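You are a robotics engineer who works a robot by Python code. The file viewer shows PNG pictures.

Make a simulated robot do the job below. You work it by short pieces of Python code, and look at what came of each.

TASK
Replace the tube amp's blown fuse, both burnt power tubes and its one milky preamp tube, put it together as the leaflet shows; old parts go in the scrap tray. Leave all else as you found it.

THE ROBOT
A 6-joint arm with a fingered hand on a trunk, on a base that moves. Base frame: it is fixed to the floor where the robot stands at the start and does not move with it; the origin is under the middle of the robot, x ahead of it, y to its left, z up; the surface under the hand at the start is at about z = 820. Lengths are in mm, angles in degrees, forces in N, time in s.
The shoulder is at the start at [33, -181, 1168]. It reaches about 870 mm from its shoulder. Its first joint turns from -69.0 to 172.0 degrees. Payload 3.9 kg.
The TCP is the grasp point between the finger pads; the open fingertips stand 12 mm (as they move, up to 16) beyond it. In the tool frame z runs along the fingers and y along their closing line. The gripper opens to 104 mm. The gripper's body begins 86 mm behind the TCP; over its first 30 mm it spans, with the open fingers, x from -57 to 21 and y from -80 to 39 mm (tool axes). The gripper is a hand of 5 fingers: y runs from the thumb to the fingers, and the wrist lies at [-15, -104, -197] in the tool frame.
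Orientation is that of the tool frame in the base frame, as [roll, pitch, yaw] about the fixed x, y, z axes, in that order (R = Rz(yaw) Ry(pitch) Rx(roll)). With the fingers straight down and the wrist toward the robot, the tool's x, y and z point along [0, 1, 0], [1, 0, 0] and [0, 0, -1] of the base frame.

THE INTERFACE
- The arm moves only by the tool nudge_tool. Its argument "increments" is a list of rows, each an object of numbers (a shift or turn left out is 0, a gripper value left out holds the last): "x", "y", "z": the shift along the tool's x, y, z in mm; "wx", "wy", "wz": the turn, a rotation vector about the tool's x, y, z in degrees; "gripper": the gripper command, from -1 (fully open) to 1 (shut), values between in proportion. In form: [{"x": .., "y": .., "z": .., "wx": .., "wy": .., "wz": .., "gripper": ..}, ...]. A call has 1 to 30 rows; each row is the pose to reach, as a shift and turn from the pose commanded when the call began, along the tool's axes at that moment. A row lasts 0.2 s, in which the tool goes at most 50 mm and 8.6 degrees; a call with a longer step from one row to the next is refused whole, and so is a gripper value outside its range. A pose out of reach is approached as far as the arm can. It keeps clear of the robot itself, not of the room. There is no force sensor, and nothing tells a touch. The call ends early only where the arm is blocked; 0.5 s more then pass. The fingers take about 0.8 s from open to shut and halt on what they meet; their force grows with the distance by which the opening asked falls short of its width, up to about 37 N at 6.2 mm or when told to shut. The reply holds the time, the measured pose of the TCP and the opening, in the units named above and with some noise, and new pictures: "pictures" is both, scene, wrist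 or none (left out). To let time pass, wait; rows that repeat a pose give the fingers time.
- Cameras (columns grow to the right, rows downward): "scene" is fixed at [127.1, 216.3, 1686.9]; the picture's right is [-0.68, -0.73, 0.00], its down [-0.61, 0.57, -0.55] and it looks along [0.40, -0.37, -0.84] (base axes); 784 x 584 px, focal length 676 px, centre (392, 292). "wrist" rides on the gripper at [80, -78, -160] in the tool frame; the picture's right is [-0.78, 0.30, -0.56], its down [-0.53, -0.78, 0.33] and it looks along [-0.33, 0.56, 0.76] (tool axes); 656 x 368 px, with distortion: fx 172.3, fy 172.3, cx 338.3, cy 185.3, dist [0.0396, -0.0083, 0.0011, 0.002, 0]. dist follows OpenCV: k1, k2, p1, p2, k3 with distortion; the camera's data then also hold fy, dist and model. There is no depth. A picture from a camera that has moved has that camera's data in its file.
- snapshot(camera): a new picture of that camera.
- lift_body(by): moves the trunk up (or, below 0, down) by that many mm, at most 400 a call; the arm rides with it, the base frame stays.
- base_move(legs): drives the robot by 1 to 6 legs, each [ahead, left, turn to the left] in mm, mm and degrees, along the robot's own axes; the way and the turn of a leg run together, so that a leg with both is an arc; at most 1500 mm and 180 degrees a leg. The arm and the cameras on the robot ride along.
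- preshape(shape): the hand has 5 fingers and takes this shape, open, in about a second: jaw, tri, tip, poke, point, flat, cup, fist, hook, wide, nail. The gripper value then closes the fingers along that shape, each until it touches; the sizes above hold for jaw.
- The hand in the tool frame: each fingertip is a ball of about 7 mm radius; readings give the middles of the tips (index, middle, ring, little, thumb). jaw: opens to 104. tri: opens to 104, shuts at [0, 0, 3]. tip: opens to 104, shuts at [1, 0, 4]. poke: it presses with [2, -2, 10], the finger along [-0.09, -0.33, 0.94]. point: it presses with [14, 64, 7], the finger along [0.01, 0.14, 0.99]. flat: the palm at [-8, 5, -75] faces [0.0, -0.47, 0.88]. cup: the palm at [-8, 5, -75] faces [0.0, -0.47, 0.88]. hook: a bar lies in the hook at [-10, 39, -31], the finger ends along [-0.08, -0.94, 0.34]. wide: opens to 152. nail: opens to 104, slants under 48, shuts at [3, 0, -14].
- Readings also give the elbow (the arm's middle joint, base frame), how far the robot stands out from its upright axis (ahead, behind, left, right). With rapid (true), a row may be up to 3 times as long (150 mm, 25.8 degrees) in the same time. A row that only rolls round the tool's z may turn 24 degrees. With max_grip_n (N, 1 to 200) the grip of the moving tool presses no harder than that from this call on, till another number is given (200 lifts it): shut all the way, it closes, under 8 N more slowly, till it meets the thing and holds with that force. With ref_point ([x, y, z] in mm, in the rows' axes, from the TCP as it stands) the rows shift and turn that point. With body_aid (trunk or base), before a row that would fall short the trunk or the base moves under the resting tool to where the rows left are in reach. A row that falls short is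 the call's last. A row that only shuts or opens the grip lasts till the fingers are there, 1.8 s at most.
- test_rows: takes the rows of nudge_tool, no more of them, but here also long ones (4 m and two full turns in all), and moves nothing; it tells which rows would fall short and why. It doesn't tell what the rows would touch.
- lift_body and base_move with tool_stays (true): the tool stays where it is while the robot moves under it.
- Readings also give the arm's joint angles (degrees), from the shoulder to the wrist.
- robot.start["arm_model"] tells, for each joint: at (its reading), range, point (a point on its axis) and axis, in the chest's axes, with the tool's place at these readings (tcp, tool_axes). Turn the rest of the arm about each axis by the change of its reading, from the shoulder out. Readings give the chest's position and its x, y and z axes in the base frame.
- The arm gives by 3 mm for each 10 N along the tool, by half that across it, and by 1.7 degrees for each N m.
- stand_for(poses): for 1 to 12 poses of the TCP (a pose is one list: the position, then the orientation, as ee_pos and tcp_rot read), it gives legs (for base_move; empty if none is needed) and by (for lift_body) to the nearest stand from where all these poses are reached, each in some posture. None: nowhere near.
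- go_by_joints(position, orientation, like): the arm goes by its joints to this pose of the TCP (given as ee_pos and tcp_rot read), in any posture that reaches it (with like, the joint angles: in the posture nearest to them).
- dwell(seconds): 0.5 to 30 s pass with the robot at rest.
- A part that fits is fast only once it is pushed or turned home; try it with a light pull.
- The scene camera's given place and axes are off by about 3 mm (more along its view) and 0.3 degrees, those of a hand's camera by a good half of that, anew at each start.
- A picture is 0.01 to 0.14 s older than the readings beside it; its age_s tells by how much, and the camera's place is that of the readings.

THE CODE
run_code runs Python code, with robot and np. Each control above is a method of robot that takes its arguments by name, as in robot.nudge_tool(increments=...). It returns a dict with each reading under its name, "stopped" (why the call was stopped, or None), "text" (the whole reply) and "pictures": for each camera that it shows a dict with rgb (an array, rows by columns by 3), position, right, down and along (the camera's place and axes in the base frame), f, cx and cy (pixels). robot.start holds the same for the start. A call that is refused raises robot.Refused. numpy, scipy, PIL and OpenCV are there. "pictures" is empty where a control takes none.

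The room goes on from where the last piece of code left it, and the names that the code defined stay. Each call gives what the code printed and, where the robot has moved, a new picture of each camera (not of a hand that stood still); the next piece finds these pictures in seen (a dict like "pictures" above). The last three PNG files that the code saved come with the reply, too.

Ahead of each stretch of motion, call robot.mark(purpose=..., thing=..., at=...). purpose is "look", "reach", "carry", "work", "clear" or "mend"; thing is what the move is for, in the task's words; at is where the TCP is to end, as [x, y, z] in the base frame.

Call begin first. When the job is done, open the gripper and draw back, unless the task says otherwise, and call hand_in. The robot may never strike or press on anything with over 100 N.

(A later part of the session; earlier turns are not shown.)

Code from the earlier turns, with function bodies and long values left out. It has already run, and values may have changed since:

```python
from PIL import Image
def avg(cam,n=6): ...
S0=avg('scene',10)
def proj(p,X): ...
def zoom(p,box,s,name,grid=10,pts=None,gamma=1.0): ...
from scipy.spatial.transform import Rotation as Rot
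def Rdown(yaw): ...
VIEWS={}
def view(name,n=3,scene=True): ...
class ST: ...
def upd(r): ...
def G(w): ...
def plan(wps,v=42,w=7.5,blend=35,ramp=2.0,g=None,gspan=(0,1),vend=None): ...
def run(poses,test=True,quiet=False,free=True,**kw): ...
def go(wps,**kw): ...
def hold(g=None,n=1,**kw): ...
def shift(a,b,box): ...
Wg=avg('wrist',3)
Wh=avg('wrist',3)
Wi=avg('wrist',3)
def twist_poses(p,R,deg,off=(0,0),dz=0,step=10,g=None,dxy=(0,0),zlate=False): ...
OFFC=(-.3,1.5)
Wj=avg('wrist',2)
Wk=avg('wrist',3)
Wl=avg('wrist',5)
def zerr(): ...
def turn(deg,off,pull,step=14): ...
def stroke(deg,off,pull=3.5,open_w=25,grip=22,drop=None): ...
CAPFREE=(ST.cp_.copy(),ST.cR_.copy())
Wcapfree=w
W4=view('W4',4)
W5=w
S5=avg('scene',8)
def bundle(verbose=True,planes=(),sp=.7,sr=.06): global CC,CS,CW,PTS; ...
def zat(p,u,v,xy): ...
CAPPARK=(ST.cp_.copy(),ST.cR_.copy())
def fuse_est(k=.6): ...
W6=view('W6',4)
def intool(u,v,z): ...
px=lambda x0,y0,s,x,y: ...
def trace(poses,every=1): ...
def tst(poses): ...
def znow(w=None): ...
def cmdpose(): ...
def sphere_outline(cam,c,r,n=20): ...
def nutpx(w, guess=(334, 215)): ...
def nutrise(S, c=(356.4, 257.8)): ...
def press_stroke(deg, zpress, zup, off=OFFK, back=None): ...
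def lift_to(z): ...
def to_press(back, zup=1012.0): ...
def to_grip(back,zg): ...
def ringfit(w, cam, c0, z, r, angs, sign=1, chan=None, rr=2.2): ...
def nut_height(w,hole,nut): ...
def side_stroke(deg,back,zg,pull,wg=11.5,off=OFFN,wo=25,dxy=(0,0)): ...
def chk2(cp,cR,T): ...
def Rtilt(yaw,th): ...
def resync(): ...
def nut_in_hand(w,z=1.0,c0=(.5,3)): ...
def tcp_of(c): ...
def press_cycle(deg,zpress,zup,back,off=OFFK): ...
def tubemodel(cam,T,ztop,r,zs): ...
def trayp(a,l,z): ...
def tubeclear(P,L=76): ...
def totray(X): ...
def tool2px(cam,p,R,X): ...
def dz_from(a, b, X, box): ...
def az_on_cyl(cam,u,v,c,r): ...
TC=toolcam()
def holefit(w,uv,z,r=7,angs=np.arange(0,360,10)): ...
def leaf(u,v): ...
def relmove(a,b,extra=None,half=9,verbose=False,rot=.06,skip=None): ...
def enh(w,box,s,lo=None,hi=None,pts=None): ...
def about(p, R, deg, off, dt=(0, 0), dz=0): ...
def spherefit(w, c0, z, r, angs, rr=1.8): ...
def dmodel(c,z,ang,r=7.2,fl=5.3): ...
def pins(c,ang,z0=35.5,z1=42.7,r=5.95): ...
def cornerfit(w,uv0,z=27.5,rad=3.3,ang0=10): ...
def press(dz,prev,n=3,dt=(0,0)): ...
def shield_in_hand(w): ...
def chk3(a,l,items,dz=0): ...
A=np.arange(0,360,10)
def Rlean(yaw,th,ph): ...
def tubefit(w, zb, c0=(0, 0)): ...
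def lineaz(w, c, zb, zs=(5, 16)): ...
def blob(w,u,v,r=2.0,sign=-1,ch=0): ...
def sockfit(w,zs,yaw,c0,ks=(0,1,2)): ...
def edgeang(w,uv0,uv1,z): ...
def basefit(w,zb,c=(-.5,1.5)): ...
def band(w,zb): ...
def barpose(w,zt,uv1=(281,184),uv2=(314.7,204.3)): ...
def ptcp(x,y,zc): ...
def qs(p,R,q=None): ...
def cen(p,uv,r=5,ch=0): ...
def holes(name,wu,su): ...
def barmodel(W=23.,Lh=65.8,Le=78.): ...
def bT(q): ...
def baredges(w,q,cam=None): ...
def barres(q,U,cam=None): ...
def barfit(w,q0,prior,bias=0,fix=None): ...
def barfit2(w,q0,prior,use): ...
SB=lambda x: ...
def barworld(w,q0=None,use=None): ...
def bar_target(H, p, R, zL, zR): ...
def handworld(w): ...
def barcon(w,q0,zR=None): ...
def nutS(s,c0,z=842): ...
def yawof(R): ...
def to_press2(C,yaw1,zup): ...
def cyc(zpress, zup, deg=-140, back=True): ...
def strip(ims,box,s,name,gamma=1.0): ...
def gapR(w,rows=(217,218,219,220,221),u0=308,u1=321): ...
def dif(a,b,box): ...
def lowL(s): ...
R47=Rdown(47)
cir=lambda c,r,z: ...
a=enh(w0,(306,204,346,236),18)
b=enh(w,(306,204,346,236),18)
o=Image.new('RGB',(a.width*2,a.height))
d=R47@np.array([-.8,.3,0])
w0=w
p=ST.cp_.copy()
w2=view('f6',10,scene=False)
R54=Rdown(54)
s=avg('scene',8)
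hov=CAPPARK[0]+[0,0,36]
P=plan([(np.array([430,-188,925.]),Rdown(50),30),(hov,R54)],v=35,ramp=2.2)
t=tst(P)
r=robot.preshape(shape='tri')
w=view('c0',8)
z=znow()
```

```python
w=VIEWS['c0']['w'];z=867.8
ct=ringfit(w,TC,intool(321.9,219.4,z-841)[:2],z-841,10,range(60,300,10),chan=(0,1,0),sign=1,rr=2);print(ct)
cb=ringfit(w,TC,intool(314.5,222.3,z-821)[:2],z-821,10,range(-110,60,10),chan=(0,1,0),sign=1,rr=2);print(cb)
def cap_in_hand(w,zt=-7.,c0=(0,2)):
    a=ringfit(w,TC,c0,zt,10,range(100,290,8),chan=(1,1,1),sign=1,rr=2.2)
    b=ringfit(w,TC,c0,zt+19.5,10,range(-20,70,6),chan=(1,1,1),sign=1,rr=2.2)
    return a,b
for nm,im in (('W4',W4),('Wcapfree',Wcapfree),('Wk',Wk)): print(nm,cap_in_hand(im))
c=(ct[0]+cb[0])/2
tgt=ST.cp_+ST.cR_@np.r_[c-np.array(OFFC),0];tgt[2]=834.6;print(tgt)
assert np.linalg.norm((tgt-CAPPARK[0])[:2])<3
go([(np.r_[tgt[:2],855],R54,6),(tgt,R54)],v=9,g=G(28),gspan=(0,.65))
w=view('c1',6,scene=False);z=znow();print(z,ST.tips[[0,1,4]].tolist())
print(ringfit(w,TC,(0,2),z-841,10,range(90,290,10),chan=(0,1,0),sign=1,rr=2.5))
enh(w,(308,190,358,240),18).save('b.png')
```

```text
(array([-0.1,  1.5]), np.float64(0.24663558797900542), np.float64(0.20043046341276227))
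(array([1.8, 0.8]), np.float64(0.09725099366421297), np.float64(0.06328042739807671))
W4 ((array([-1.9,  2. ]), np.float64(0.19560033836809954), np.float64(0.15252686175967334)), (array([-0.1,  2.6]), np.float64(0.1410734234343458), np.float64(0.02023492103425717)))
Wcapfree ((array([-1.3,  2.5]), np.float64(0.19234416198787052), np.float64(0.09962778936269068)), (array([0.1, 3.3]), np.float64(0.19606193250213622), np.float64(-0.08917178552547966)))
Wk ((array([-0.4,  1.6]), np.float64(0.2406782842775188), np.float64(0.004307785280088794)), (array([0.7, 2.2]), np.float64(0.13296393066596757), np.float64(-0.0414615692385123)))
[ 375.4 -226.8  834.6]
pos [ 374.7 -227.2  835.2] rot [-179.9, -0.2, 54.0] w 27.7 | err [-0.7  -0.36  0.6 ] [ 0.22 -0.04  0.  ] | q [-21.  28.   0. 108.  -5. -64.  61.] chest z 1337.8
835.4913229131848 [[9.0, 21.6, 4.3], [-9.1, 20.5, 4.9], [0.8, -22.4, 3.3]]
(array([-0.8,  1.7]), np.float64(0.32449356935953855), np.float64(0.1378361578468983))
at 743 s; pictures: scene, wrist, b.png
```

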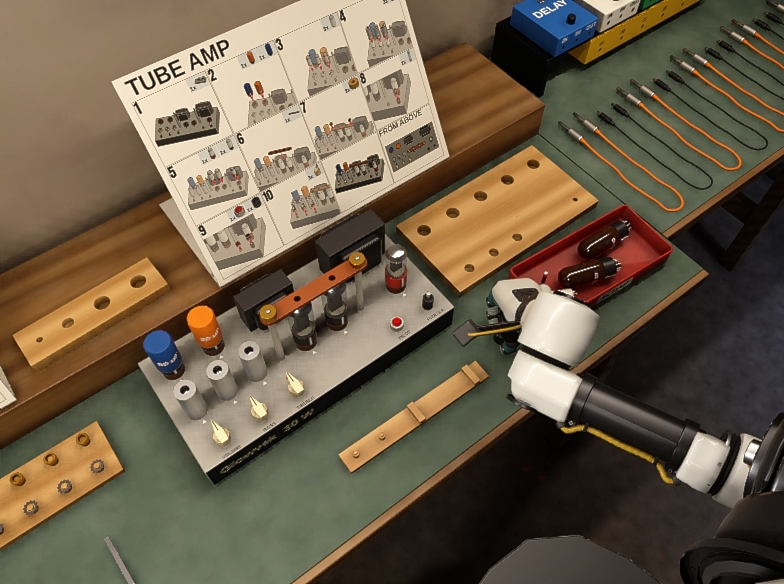

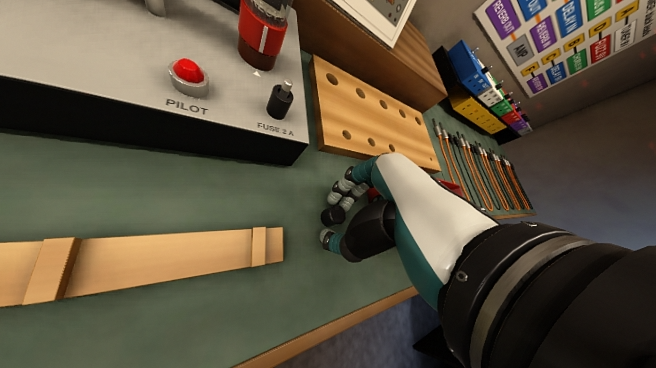

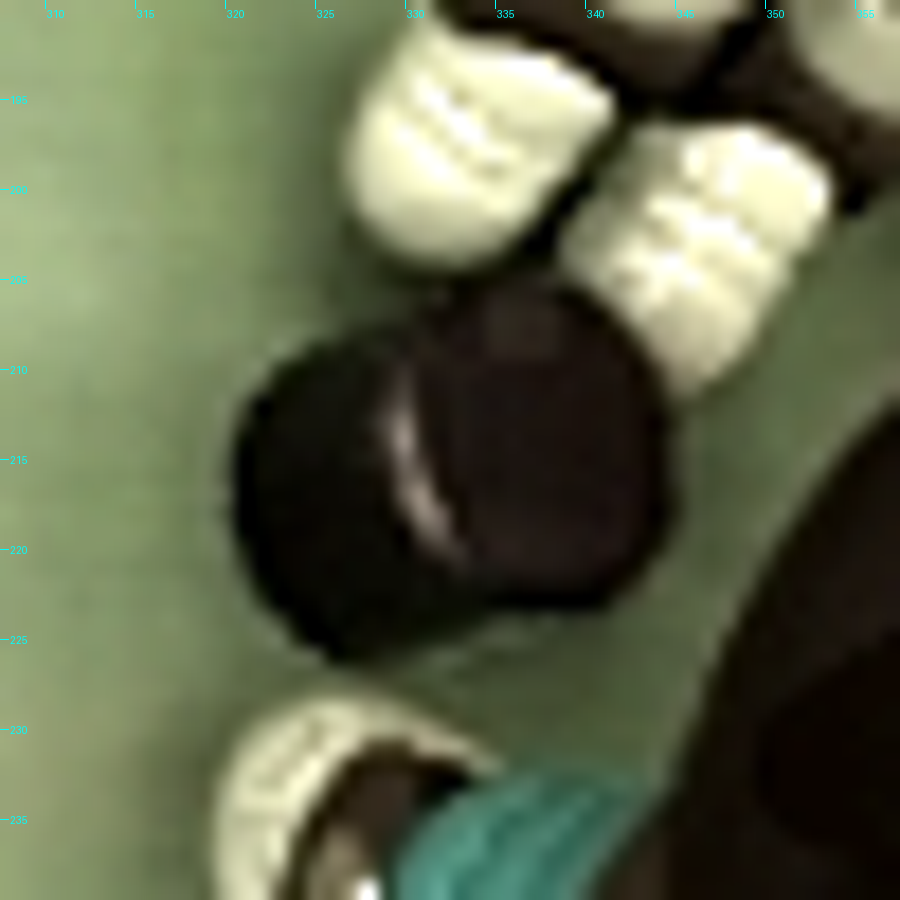

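```python
p=ST.cp_.copy()
robot.mark(purpose='carry',thing='fuse cap',at=[465.2,-162.5,906])
run([(p,R54,G(21))],quiet=True)
hold(1.0,max_grip_n=14)
w=avg('wrist',5);print(ST.tips[[0,1,4]].tolist(),cap_in_hand(w,-5.6))
assert 10<ST.w<22
hov=np.r_[CAPFREE[0][:2],929.]
P=plan([(p+[3,2,45],R54,25),(np.array([430,-188,943.]),R54,25),(hov+[-4,-3,8],R54,6),(hov,R54)],v=32,ramp=3)
t=tst(P);print(t);assert t[0].startswith('every')
run(P)
w=view('c2',10,scene=False);z=znow();print(z,ST.tips[[0,1,4]].tolist())
print(cap_in_hand(w,-5.6))
for nm,im in (('W4',W4),('Wcapfree',Wcapfree),('Wk',Wk)): print(nm,relmove(im,w,rot=.3,verbose=True))
strip([w,W4,Wcapfree],(302,195,352,240),9,'b.png',.7)
```

```text
pos [ 374.9 -227.5  835. ] rot [-179.9, -0.2, 54.0] w 16.9 | err [-0.5  -0.66  0.4 ] [ 0.22 -0.04  0.  ] | q [-21.  28.   0. 108.  -5. -63.  61.] chest z 1337.8
[[8.9, 13.7, 4.3], [-8.7, 14.0, 4.7], [-0.1, -15.7, 1.9]] ((array([-0.8,  0.3]), np.float64(0.18788969373059405), np.float64(0.05239205168766148)), (array([0.5, 0.9]), np.float64(0.07705557351248515), np.float64(-0.013972498590041127)))
['every row is in reach']
pos [ 465.9 -163.1  929.1] rot [-179.8, -0.2, 54.0] w 13.1 | err [ 0.69 -0.6   0.1 ] [0.28 0.04 0.  ] | q [  2.  16.   0. 110. -10. -85.  45.] chest z 1336.9
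928.4169776005901 [[7.9, 13.6, 4.1], [-8.9, 12.7, 4.2], [0.1, -15.7, 3.1]]
((array([-0.2,  0.6]), np.float64(0.2874247289688503), np.float64(0.20568236680386498)), (array([0.5, 2.3]), np.float64(0.353137875015868), np.float64(0.04771757512273744)))
6 pts rms 1.2544758216221403
W4 [ -0.5  -0.5 -11.9   0.7  -0.2   0.4]
4 pts rms 0.123698528379241
Wcapfree [-0.1 -0.8 20.1  0.8 -0.1 -0.2]
4 pts rms 0.17604784532593176
Wk [-0.2 -0.  24.7  0.2 -0.   1.5]
at 747 s; pictures: scene, wrist, b.png
```

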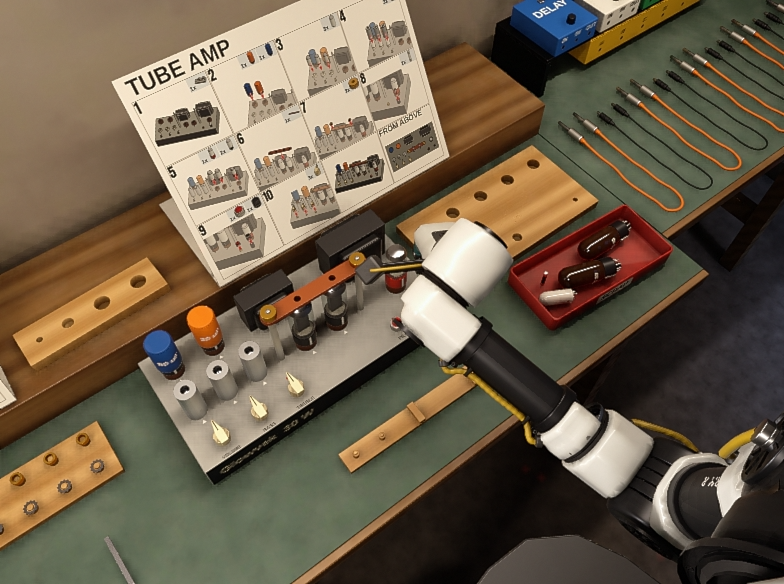

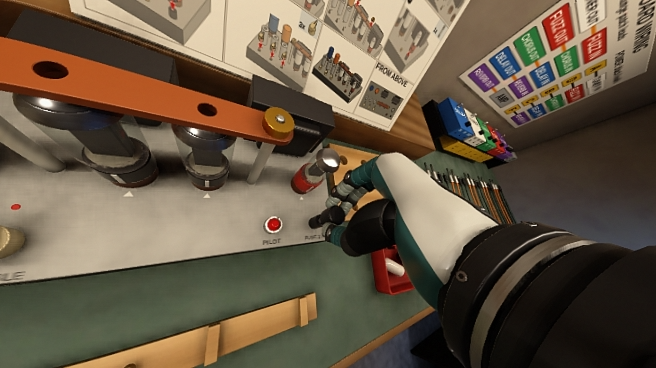

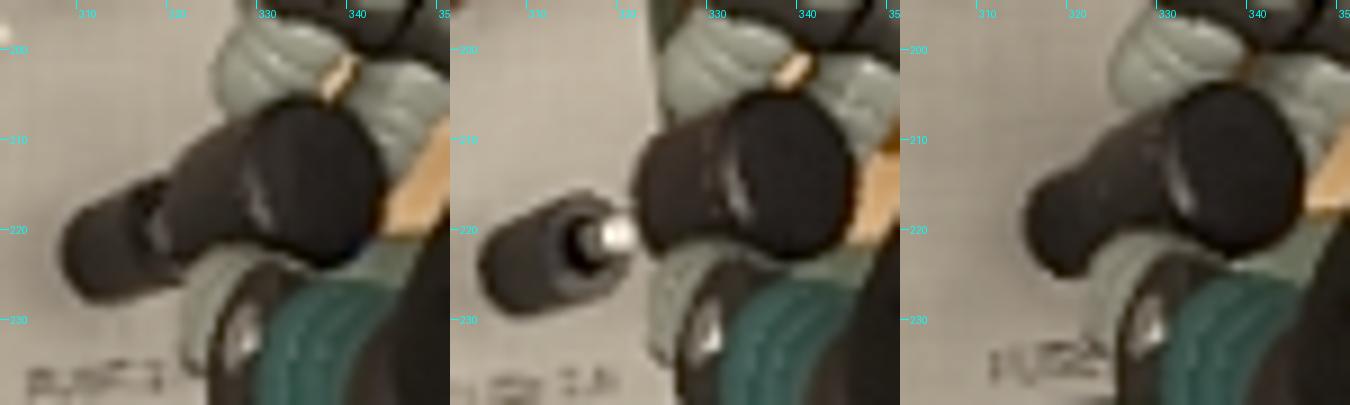

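```python
def holder_in(w,z,c0=(0,2)): return ringfit(w,TC,c0,z-873.6,7.0,range(-100,50,8),chan=(1,1,1),sign=1,rr=2.8)
for nm,im,z,zt in (('now',w,928.7,-5.6),('W4',W4,940.3,-7),('Wcapfree',Wcapfree,908.8,-7),('Wk',Wk,904.8,-7),('Wh',Wh,905,-7),('Wi',Wi,905,-7)):
    h=holder_in(im,z);c=cap_in_hand(im,zt);print(nm,'holder',h[0].round(2),round(h[1],2),'cap top',c[0][0].round(2),'bot',c[1][0].round(2))
h=holder_in(w,928.7);c=cap_in_hand(w,-5.6)
enh(w,(302,198,350,234),22,pts=proj(TC,np.r_[cir(h[0],7,928.7-873.6),cir(c[0][0],10,-5.6),cir(c[1][0],10,13.9)])).save('b.png')
```

```text
now holder [0.3 2.3] 0.15 cap top [-0.2  0.6] bot [0.5 2.3]
W4 holder [0.2 2. ] 0.05 cap top [-1.9  2. ] bot [-0.1  2.6]
Wcapfree holder [0.2 3.1] 0.11 cap top [-1.3  2.5] bot [0.1 3.2]
Wk holder [0.  2.5] 0.11 cap top [-0.4  1.6] bot [0.8 2.2]
Wh holder [0.1 2.9] 0.07 cap top [-0.3  1.8] bot [1.1 2.5]
Wi holder [0.2 2.9] 0.07 cap top [-0.3  1.6] bot [1.  2.4]
at 747 s; pictures: b.png
```

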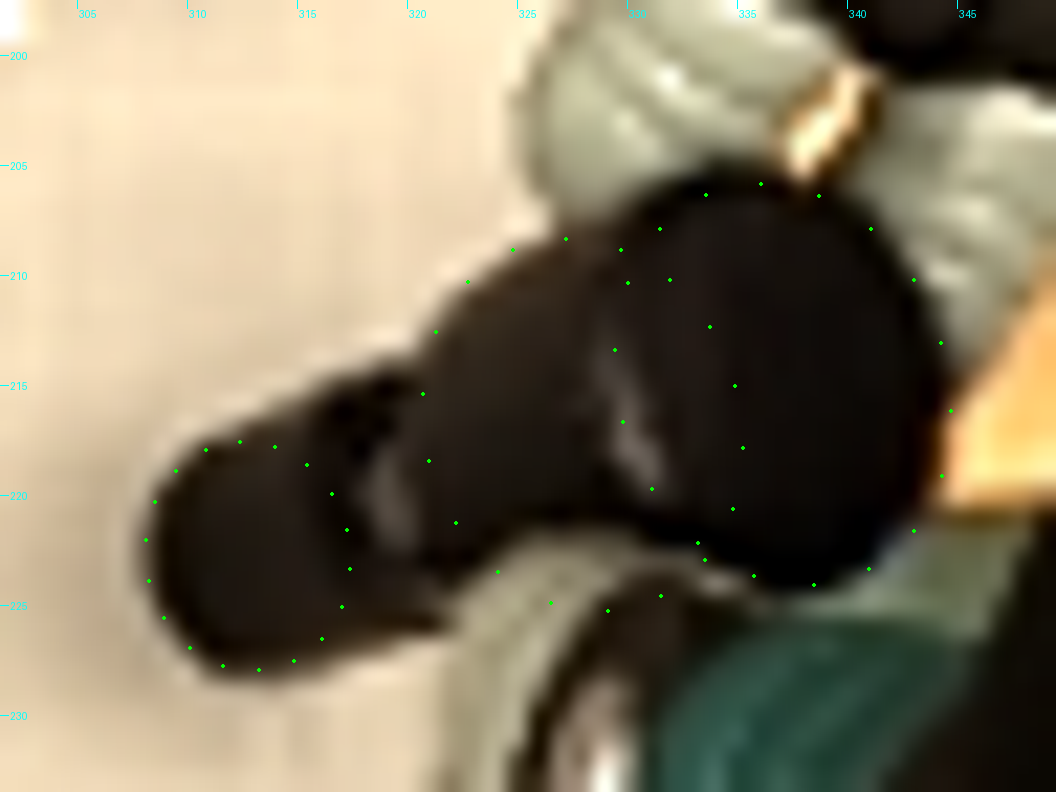

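```python
p=ST.cp_+R54@np.array([.5,-.2,0]);w0=w
run([(np.r_[p[:2],z],R54,None) for z in (927,922,916,911.5,908.5,906.6)])
w=view('c3',10,scene=False);z=znow();print(z,ST.tips[[0,1,4]].tolist())
h=holder_in(w,z);c=cap_in_hand(w,-5.6);print('holder',h[0].round(2),'cap top',c[0][0].round(2),'bot',c[1][0].round(2))
print(relmove(w0,w,rot=.3),relmove(Wk,w,rot=.3))
strip([w,Wk,Wcapfree],(302,195,352,240),9,'b.png',.7)
```

```text
pos [ 465.9 -161.9  910.3] rot [179.9, -0.3, 54.0] w 13.2 | err [0.56 0.08 3.7 ] [ 0.18 -0.26 -0.  ] | q [  1.  15.   0. 107. -11. -81.  46.] chest z 1337.6
909.9645962724214 [[7.9, 13.6, 4.1], [-8.9, 12.7, 4.2], [0.1, -15.7, 3.1]]
holder [-0.4  2.3] cap top [-1.   0.8] bot [0.6 1.3]
[  6.5  -2.6 -37.5   9.4  12.9   0. ] [-0.3  0.9  7.  -0.1 -0.4  1.6]
at 748 s; pictures: scene, wrist, b.png
```

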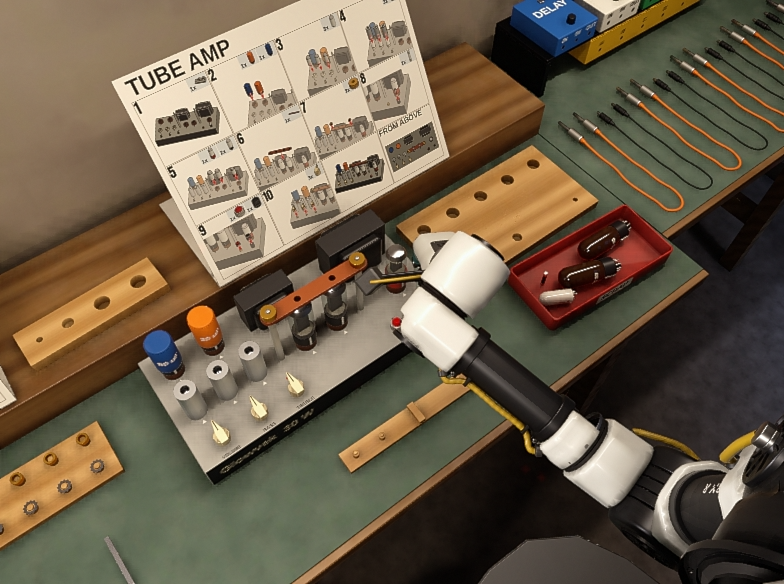

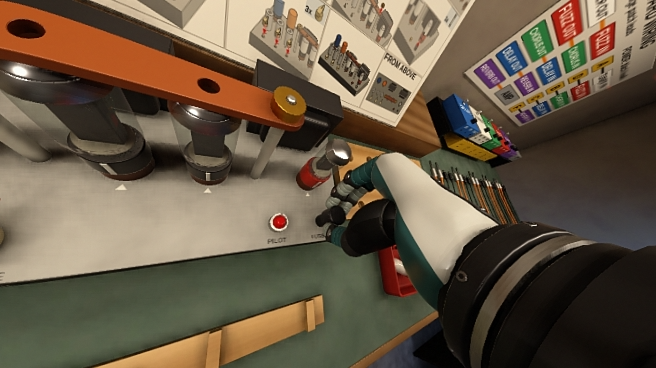

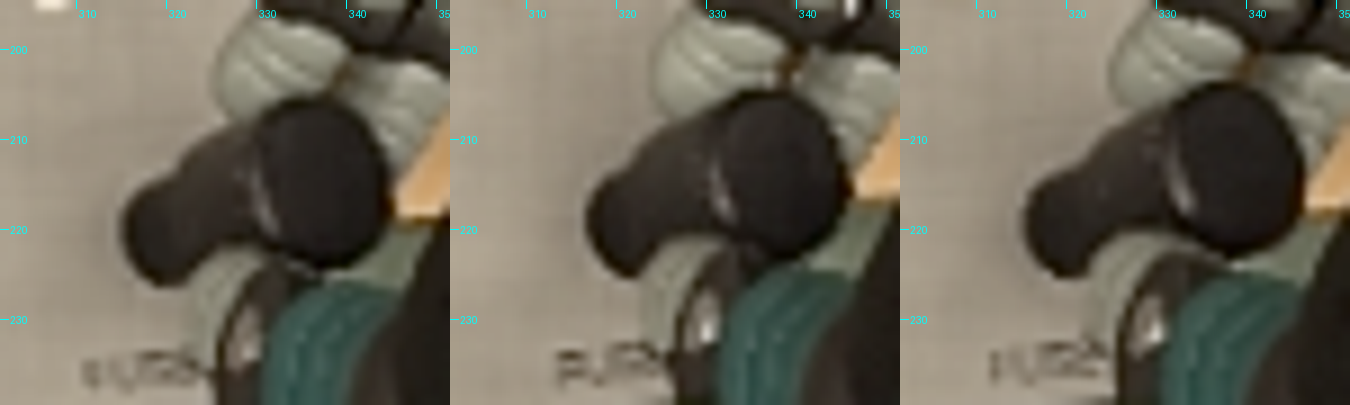

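```python
print('new vs old fuse top in the scene',shift(S5,VIEWS['c0']['s'],(422,288,434,300)))
p=ST.cp_.copy();d=R54@np.array([-.2,.9,0]);w0=w
robot.mark(purpose='work',thing='fuse cap',at=[p[0],p[1],906])
run([(np.r_[p[:2],909.3],R54,None),(np.r_[(p+d)[:2],909.3],R54,None),(np.r_[(p+d)[:2],908],R54,None),(np.r_[(p+d)[:2],906.6],R54,None)])
w=view('c4',10,scene=False);z=znow();print(z,ST.tips[[0,1,4]].tolist())
h=holder_in(w,z);c=cap_in_hand(w,-5.6);print('holder',h[0].round(2),'cap top',c[0][0].round(2),'bot',c[1][0].round(2))
print(relmove(w0,w,rot=.3))
strip([w0,w,Wk],(302,195,352,240),9,'b.png',.7)
```

```text
new vs old fuse top in the scene [0.019999999552965164, -0.07000000029802322]
pos [ 466.4 -162.2  910.2] rot [179.9, -0.4, 54.0] w 13.5 | err [0.45 0.47 3.6 ] [ 0.26 -0.32 -0.  ] | q [  1.  15.   0. 107. -11. -81.  46.] chest z 1337.6
909.8578320710011 [[7.9, 13.6, 4.1], [-8.9, 12.7, 4.2], [-0.8, -14.7, 3.0]]
holder [-0.5  1.7] cap top [-1.   0.7] bot [0.5 1.4]
[ 0.5 -0.7 -2.1  0.1 -1.9  0.5]
at 749 s; pictures: scene, wrist, b.png
```

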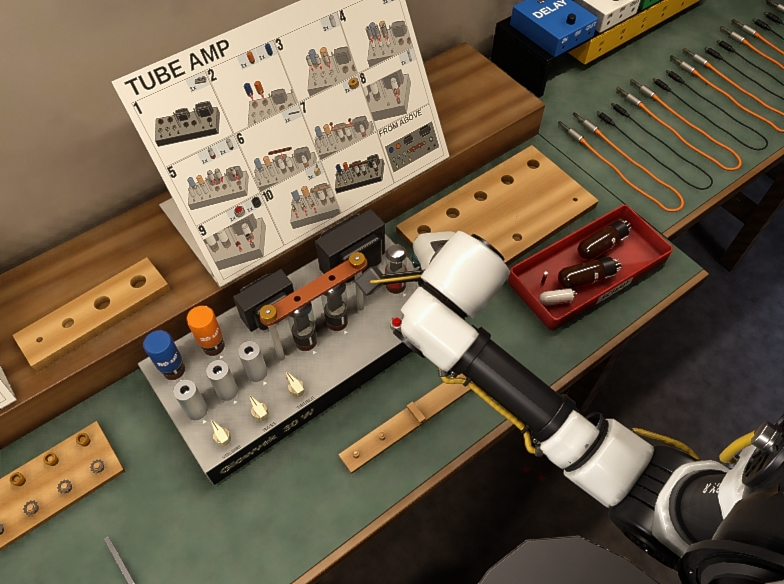

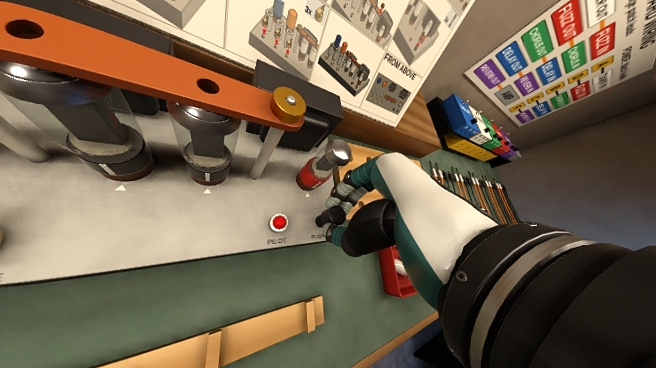

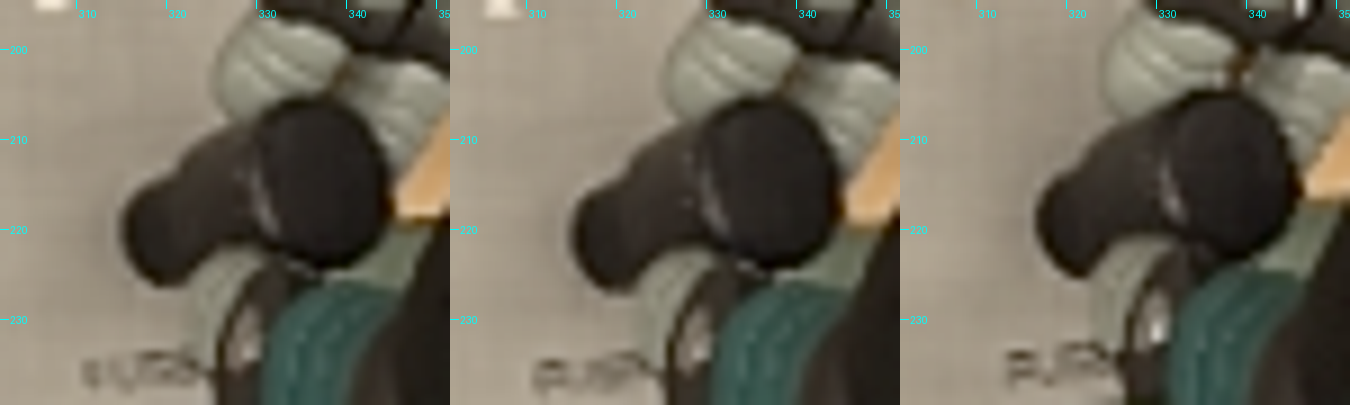

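```python
p=ST.cp_+[0,0,.8];OFF2=(-.7,.8)
ps=twist_poses(p,R54,-64,OFF2,dz=-.4,step=11)
run(ps)
w=view('c5',10,scene=False);z=znow();print(z,ST.tips[[0,1,4]].tolist())
h=holder_in(w,z);c=cap_in_hand(w,-5.6);print('holder',h[0].round(2),'cap top',c[0][0].round(2),'bot',c[1][0].round(2))
for nm,im,zz in (('Wl',Wl,903.9),('Wj',Wj,903.8),('Wg',Wg,903.5)):
    h=holder_in(im,zz);c=cap_in_hand(im,-7);print(nm,'holder',h[0].round(2),'cap top',c[0][0].round(2),'bot',c[1][0].round(2))
strip([w,Wl,Wj],(302,195,352,240),9,'b.png',.7)
```

```text
pos [ 467.9 -162.5  906.8] rot [-179.9, -0.2, -10.3] w 13.1 | err [ 0.89  0.54 -0.2 ] [ 0.06 -0.21 -0.3 ] | q [  19.    5.    0.   82.  -33. -109.   96.] chest z 1337.8
906.5008694287528 [[9.1, 12.9, 4.0], [-8.9, 14.8, 4.0], [-0.8, -14.7, 3.0]]
holder [0.5 1. ] cap top [-0.6  0.4] bot [0.8 0.3]
Wl holder [-0.2  1.9] cap top [-0.5  1. ] bot [0.6 1.3]
Wj holder [-0.1  2.1] cap top [-0.7  1.3] bot [1.1 0.8]
Wg holder [-0.2  2.1] cap top [-0.8  1.4] bot [0.9 1.2]
at 751 s; pictures: scene, wrist, b.png
```

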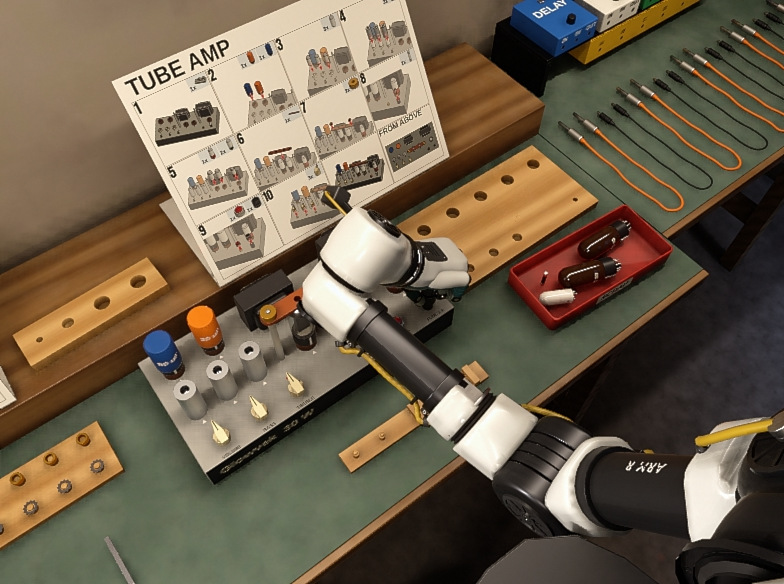

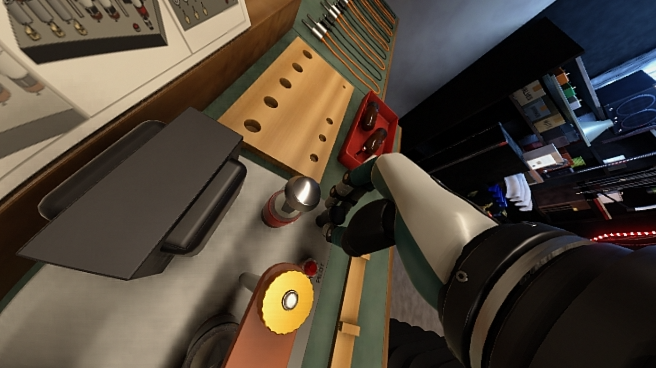

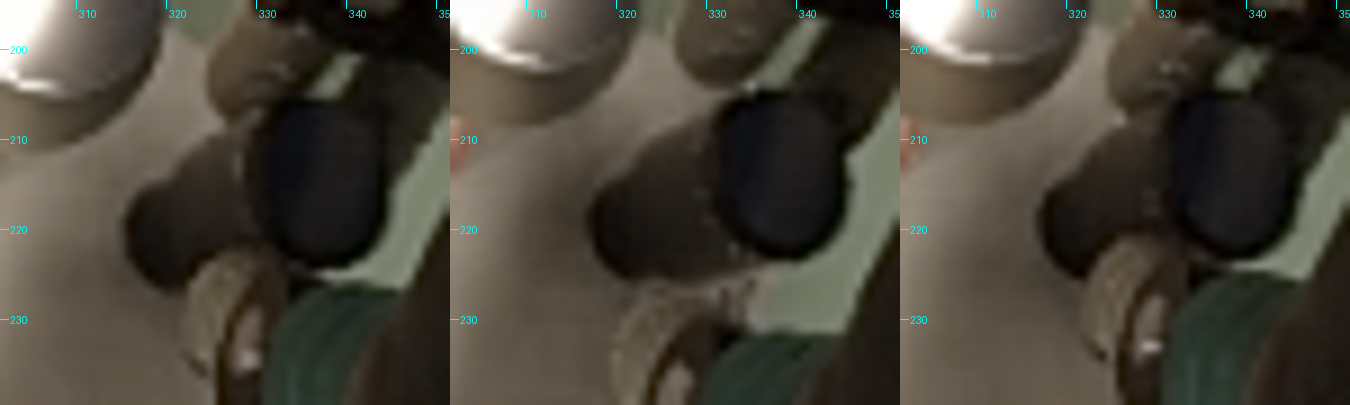

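```python
def capstroke(zg,press=1.6,deg=64,grip=20,recentre=None):
    R=ST.cR_.copy();p=ST.cp_.copy();p[2]=zg
    ps=[(p,R,None),(p,R,G(25))] if abs(ST.cp_[2]-zg)>.5 else [(p,R,G(25))]
    if recentre is not None: p=p+np.r_[recentre,0]
    ps+=twist_poses(p,R,deg,OFFC,step=20)
    run(ps,quiet=True)
    hold(g=1,max_grip_n=grip,quiet=True)
    t0=ST.tips[[0,1,4]].copy()
    ps=twist_poses(ST.cp_,ST.cR_,-deg,OFFC,step=14)
    ps=[(a+[0,0,-press*min(1,(i+1)/2)],b,c) for i,(a,b,c) in enumerate(ps)]
    run(ps,quiet=True)
    w=avg('wrist',6);z=znow();h=holder_in(w,z);c=cap_in_hand(w,z-912)
    print('z',round(z,1),'cmd',round(ST.cp_[2],1),'top-holder',(c[0][0]-h[0]).round(2),'holder',h[0].round(1),'tips',t0[:,0].tolist(),ST.tips[[0,1,4],0].tolist(),'w',ST.w)
    return w
CIM=[]
CIM.append(capstroke(906.6,recentre=(.7,.8)))
for k in (1,2): CIM.append(capstroke(906.6-.2*k))
z0=znow();w0=CIM[-1];p=ST.cp_.copy()
run([(p+[0,0,2],ST.cR_,None),(p+[0,0,4.2],ST.cR_,None)],quiet=True)
w=avg('wrist',6);print('pull: z',round(z0,1),'->',round(znow(),1),'cmd',ST.cp_[2],'holder shift',shift(w0,w,(312,212,326,230)),'cap shift',shift(w0,w,(336,204,348,226)))
strip(CIM+[w],(302,195,352,240),7,'b.png',.6)
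```

```text
z 905.6 cmd 905.0 top-holder [-1.  -0.1] holder [-0.7  1.6] tips [8.4, -8.3, -0.3] [8.8, -8.7, -1.4] w 14.6
z 906.1 cmd 904.8 top-holder [-1.  -0.2] holder [-0.9  1.3] tips [8.8, -9.5, 0.9] [7.7, -7.6, 0.2] w 13.4
z 905.5 cmd 904.6 top-holder [-1.1 -0.5] holder [-0.4  1.5] tips [9.1, -9.4, 0.4] [9.2, -9.4, 0.2] w 14.3
pull: z 905.5 -> 906.6 cmd 908.8000000000001 holder shift [-0.2199999988079071, 0.27000001072883606] cap shift [-0.4399999976158142, 0.23999999463558197]
at 767 s; pictures: scene, wrist, b.png
```

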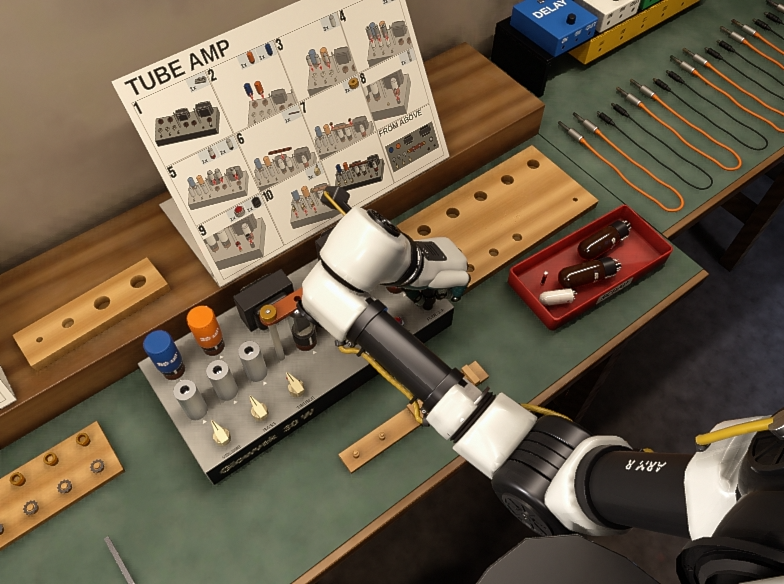

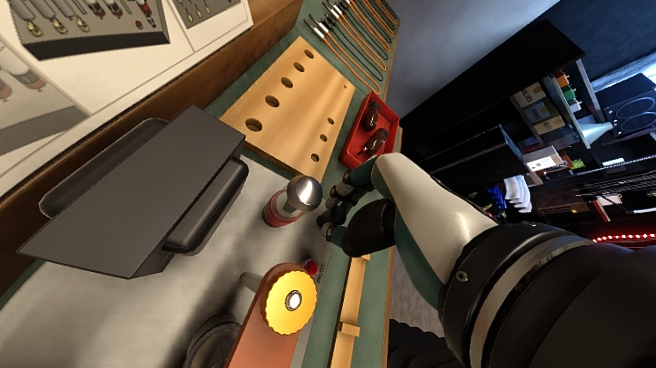

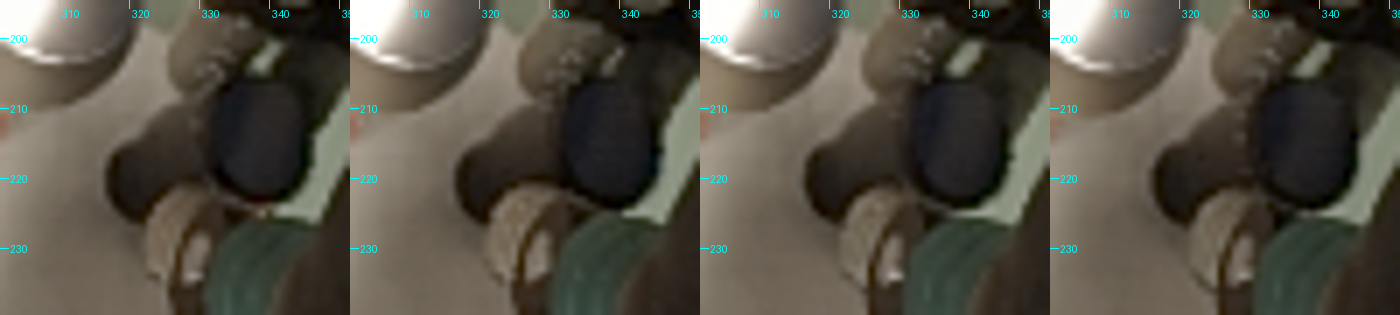

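```python
for k in range(3,11):
    CIM.append(capstroke(906.6-.22*k))
    if ST.tips[4,0]<-2.4: print('thumb lags');break
strip(CIM[-8:],(302,195,352,240),7,'b.png',.6)
```

```text
z 905.6 cmd 904.3 top-holder [-0.8 -0.9] holder [-0.5  1.5] tips [8.2, -10.6, -0.1] [9.3, -7.7, -1.8] w 14.1
z 904.1 cmd 904.1 top-holder [-0.7 -0.6] holder [-0.2  1.1] tips [8.7, -7.6, 0.6] [9.7, -7.6, -0.3] w 13.9
z 905.9 cmd 903.9 top-holder [-0.8 -0.6] holder [-0.9  1.6] tips [9.1, -10.1, 0.3] [8.9, -10.1, -0.9] w 12.6
z 905.2 cmd 903.7 top-holder [-0.3 -1. ] holder [-0.5  1.3] tips [9.2, -9.6, -0.8] [9.8, -9.6, -1.2] w 14.2
z 905.4 cmd 903.5 top-holder [-0.4 -1.4] holder [-0.4  1.9] tips [9.1, -9.4, 0.7] [8.6, -10.2, -2.0] w 15.2
z 903.7 cmd 903.2 top-holder [ 0.2 -1.4] holder [-1.1  1.5] tips [9.1, -9.3, 0.0] [8.1, -9.4, -0.9] w 14.5
z 904.0 cmd 903.0 top-holder [-0.1 -1. ] holder [0.1 1.6] tips [9.1, -9.0, -0.9] [9.1, -10.1, -0.9] w 13.5
z 904.1 cmd 902.8 top-holder [ 0.1 -1.1] holder [-0.9  2. ] tips [9.1, -8.6, -0.4] [8.8, -8.8, -3.5] w 12.4
thumb lags
at 814 s; pictures: scene, wrist, b.png
```

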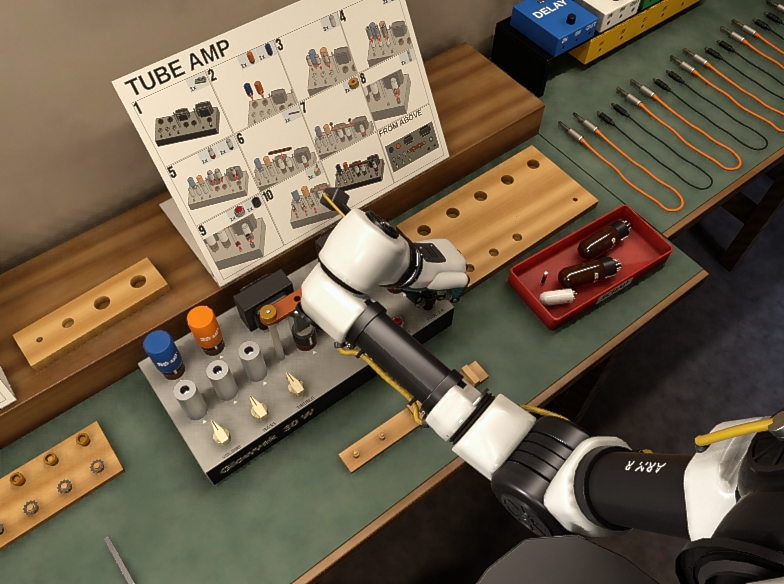

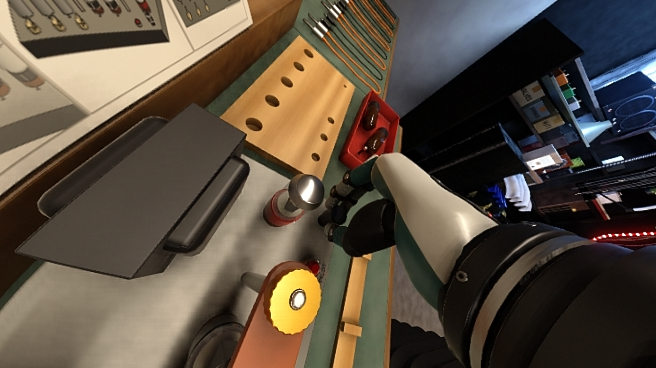

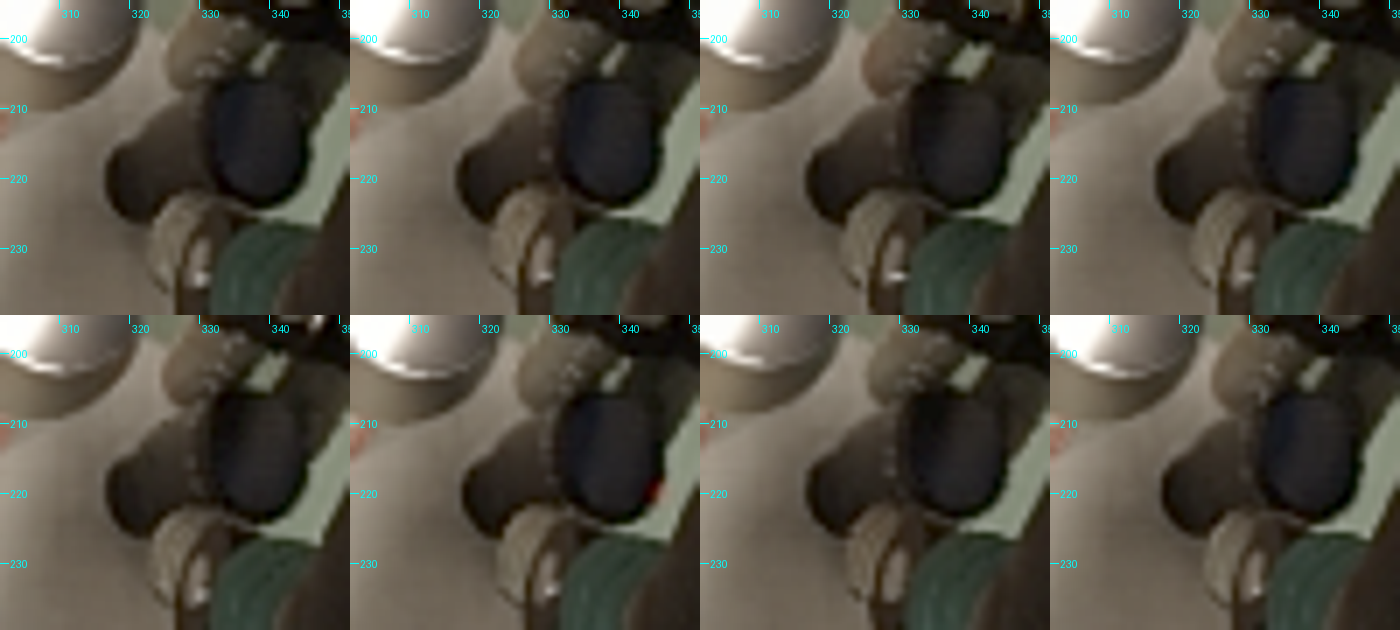

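```python
w1=capstroke(904.2,deg=45)
print(ST.tips[[0,1,4]].tolist(),Rot.from_matrix(ST.R@ST.cR_.T).as_rotvec(degrees=True))
print('thumb image shift vs free-running strokes',[shift(CIM[k],w1,(323,224,334,238)) for k in (4,6,8,9,10)])
strip([CIM[8],CIM[10],w1],(302,195,352,240),9,'b.png',.6)
```

```text
z 904.0 cmd 902.6 top-holder [ 0.7 -1.7] holder [-3.7  2.4] tips [9.7, -8.9, -0.4] [9.6, -9.5, -6.0] w 13.4
[[9.6, 10.7, 2.7], [-9.5, 15.7, 4.1], [-6.0, -14.3, 2.6]] [-0.1 -0.4  0.2]
Traceback (most recent call last):
  File "code265", line 4, in <module>
    print('thumb image shift vs free-running strokes',[shift(CIM[k],w1,(323,224,334,238)) for k in (4,6,8,9,10)])
                                                       ~~~~~^^^^^^^^^^^^^^^^^^^^^^^^^^^^^
  File "code21", line 7, in shift
    cc,M=cv2.findTransformECC(A[y0:y1,x0:x1],B,M,cv2.MOTION_TRANSLATION,(3,50,1e-5),None,3)
         ~~~~~~~~~~~~~~~~~~~~^^^^^^^^^^^^^^^^^^^^^^^^^^^^^^^^^^^^^^^^^^^^^^^^^^^^^^^^^^^^^^
cv2.error: OpenCV(4.12.0) /io/opencv/modules/video/src/ecc.cpp:589: error: (-7:Iterations do not converge) The algorithm stopped before its convergence. The correlation is going to be minimized. Images may be uncorrelated or non-overlapped in function 'findTransformECC'
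at 819 s; pictures: scene, wrist
```

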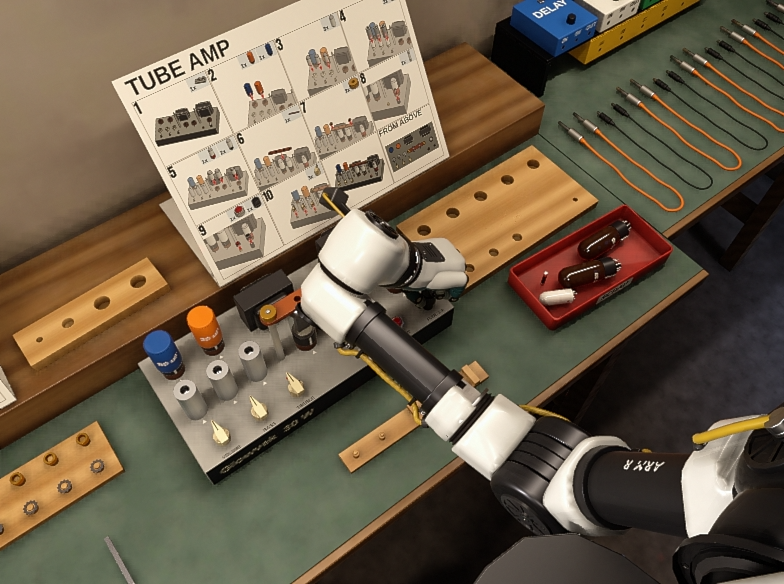

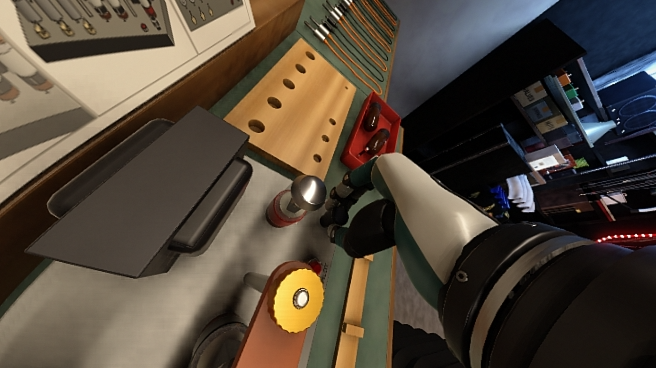

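```python
p=ST.cp_.copy();R=ST.cR_.copy();end=np.array([350,-235,950.])
robot.mark(purpose='clear',thing='fuse cap',at=end.tolist())
run([(p+[0,0,1.4],R,G(20)),(p+[0,0,1.6],R,G(30))],quiet=True)
P=plan([(p+[0,0,32],R,12),(np.array([420,-190,950.]),Rdown(20),35),(end,Rdown(55))],v=35,ramp=2.2,g=-1.,gspan=(.55,1))
trace(P,2);t=tst(P);print(t);assert t[0].startswith('every')
run(P)
w=view('end',10);s=VIEWS['end']['s']
boxes=dict(cap=(419,283,438,308),nutR=(346,248,368,268),nutL=(257,301,278,322),rect=(383,243,410,295),pilot=(388,314,406,332),knob1=(208,418,232,447),knob2=(248,393,270,421),knob3=(284,370,306,398),sh1=(172,378,206,420),sh2=(205,358,238,400),sh3=(237,340,270,384),blue=(142,329,186,380),orange=(185,304,226,354),chassisFL=(200,462,225,488),tray=(505,265,525,295),board=(585,190,605,212),leaflet=(108,72,170,105))
for k,b in boxes.items():
    try: print(k,np.round(shift(S0,s,b),2))
    except Exception as e: print(k,'no match')
A=zoom(S0,(130,200,470,490),3.4,None,grid=0);A.save('a.png');zoom(s,(130,200,470,490),3.4,'b.png',grid=0)
zoom(s,(490,190,690,350),5,'c.png',grid=0)
```

```text
[ 468. -162.  912.] [  20.    5.   82.  -33. -109.   96.] e0 elbow[ 172.  -39. 1039.]
[ 454. -171.  939.] [  16.    7.   93.  -32. -110.   85.] e0 elbow[ 152.  -52. 1031.]
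[ 431. -184.  946.] [   8.   11.  105.  -27. -106.   74.] e0 elbow[ 110.  -82. 1021.]
[ 405. -200.  949.] [  -2.   19.  116.  -16. -101.   68.] e0 elbow[  61. -133. 1025.]
[ 377. -217.  950.] [-17.  35. 125.  -1. -91.  71.] e0 elbow[   5. -223. 1072.]
[ 353. -233.  950.] [-42.  70. 130.   8. -71.  98.] e5 elbow[  15. -342. 1235.]
[ 350. -235.  950.] [-43.  70. 130.   7. -70.  97.] e9 elbow[  13. -342. 1235.]
["would fall short: row 11, 12 (row 11: the arm can't take that pose from this posture; short by 5.0 mm and 1.0 degrees; no clear posture reaches the last pose from here; it does with the base -71.0 mm "]
Traceback (most recent call last):
  File "code266", line 6, in <module>
    trace(P,2);t=tst(P);print(t);assert t[0].startswith('every')
                                        ~~~~~~~~~~~~~~~^^^^^^^^^
AssertionError
at 821 s; pictures: scene, wrist
```

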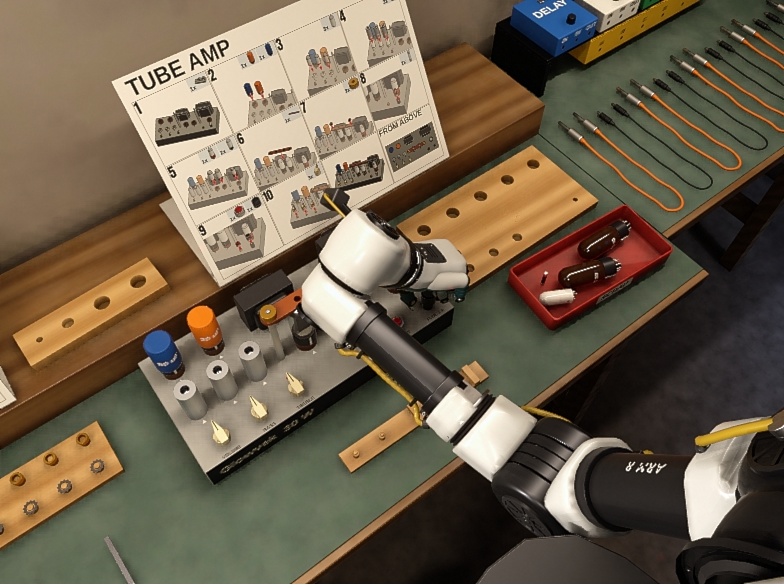

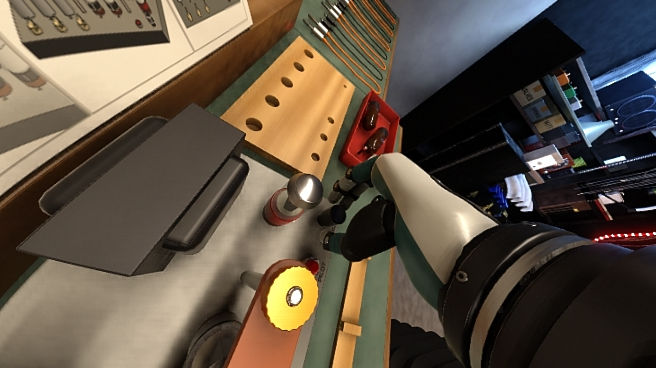

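```python
p=ST.cp_.copy();R=ST.cR_.copy()
for end in (np.array([345,-240,905.]),np.array([355,-238,908.]),np.array([368,-235,910.])):
    P=plan([(p+[0,0,30],R,12),(np.array([420,-192,940.]),Rdown(18),35),(end,Rdown(50))],v=35,ramp=2.2,g=-1.,gspan=(.55,1))
    t=tst(P);q,e=qs(end,Rdown(50));print(end,t,q,e)
    if t[0].startswith('every') and q[1]<55: break
else: raise RuntimeError('no end pose')
robot.mark(purpose='clear',thing='fuse cap',at=end.tolist())
run(P)
w=view('end',10);s=VIEWS['end']['s']
boxes=dict(cap=(419,283,438,308),nutR=(346,248,368,268),nutL=(257,301,278,322),rect=(383,243,410,295),pilot=(388,314,406,332),knob1=(208,418,232,447),knob2=(248,393,270,421),knob3=(284,370,306,398),sh1=(172,378,206,420),sh2=(205,358,238,400),sh3=(237,340,270,384),blue=(142,329,186,380),orange=(185,304,226,354),chassisFL=(200,462,225,488),tray=(650,228,678,255),board=(585,190,605,212),leaflet=(108,72,170,105))
for k,b in boxes.items():
    try: print(k,np.round(shift(S0,s,b),2))
    except Exception as e: print(k,'no match')
zoom(S0,(130,200,470,490),3.4,'a.png',grid=0);zoom(s,(130,200,470,490),3.4,'b.png',grid=0)
zoom(s,(490,190,690,350),5,'c.png',grid=0)
```

```text
[ 345. -240.  905.] ['every row is in reach'] [-34.  48. 123.   2. -71.  81.] 0.0
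pos [ 345.5 -242.2  905.2] rot [179.9, 0.0, 49.9] w 101.5 | err [ 0.5 -2.2  0.2] [-0.06 -0.08 -0.1 ] | q [-34.  47.   0. 124.   1. -72.  80.] chest z 1338.6
cap [-0.1 -0. ]
nutR [0.1 0.1]
nutL [ 0.1 -0.1]
rect [0. 0.]
pilot [-0.  0.]
knob1 [-0. -0.]
knob2 [-0.  -0.1]
knob3 [0. 0.]
sh1 [-0.  0.]
sh2 [0.2 0.4]
sh3 [0.1 0. ]
blue [ 0.1 -0. ]
orange [-0. -0.]
chassisFL [0.1 0. ]
tray [ 0.1 -0.1]
board [-0.  0.]
leaflet [-0.  0.]
at 824 s; pictures: scene, wrist, a.png, b.png, c.png
```

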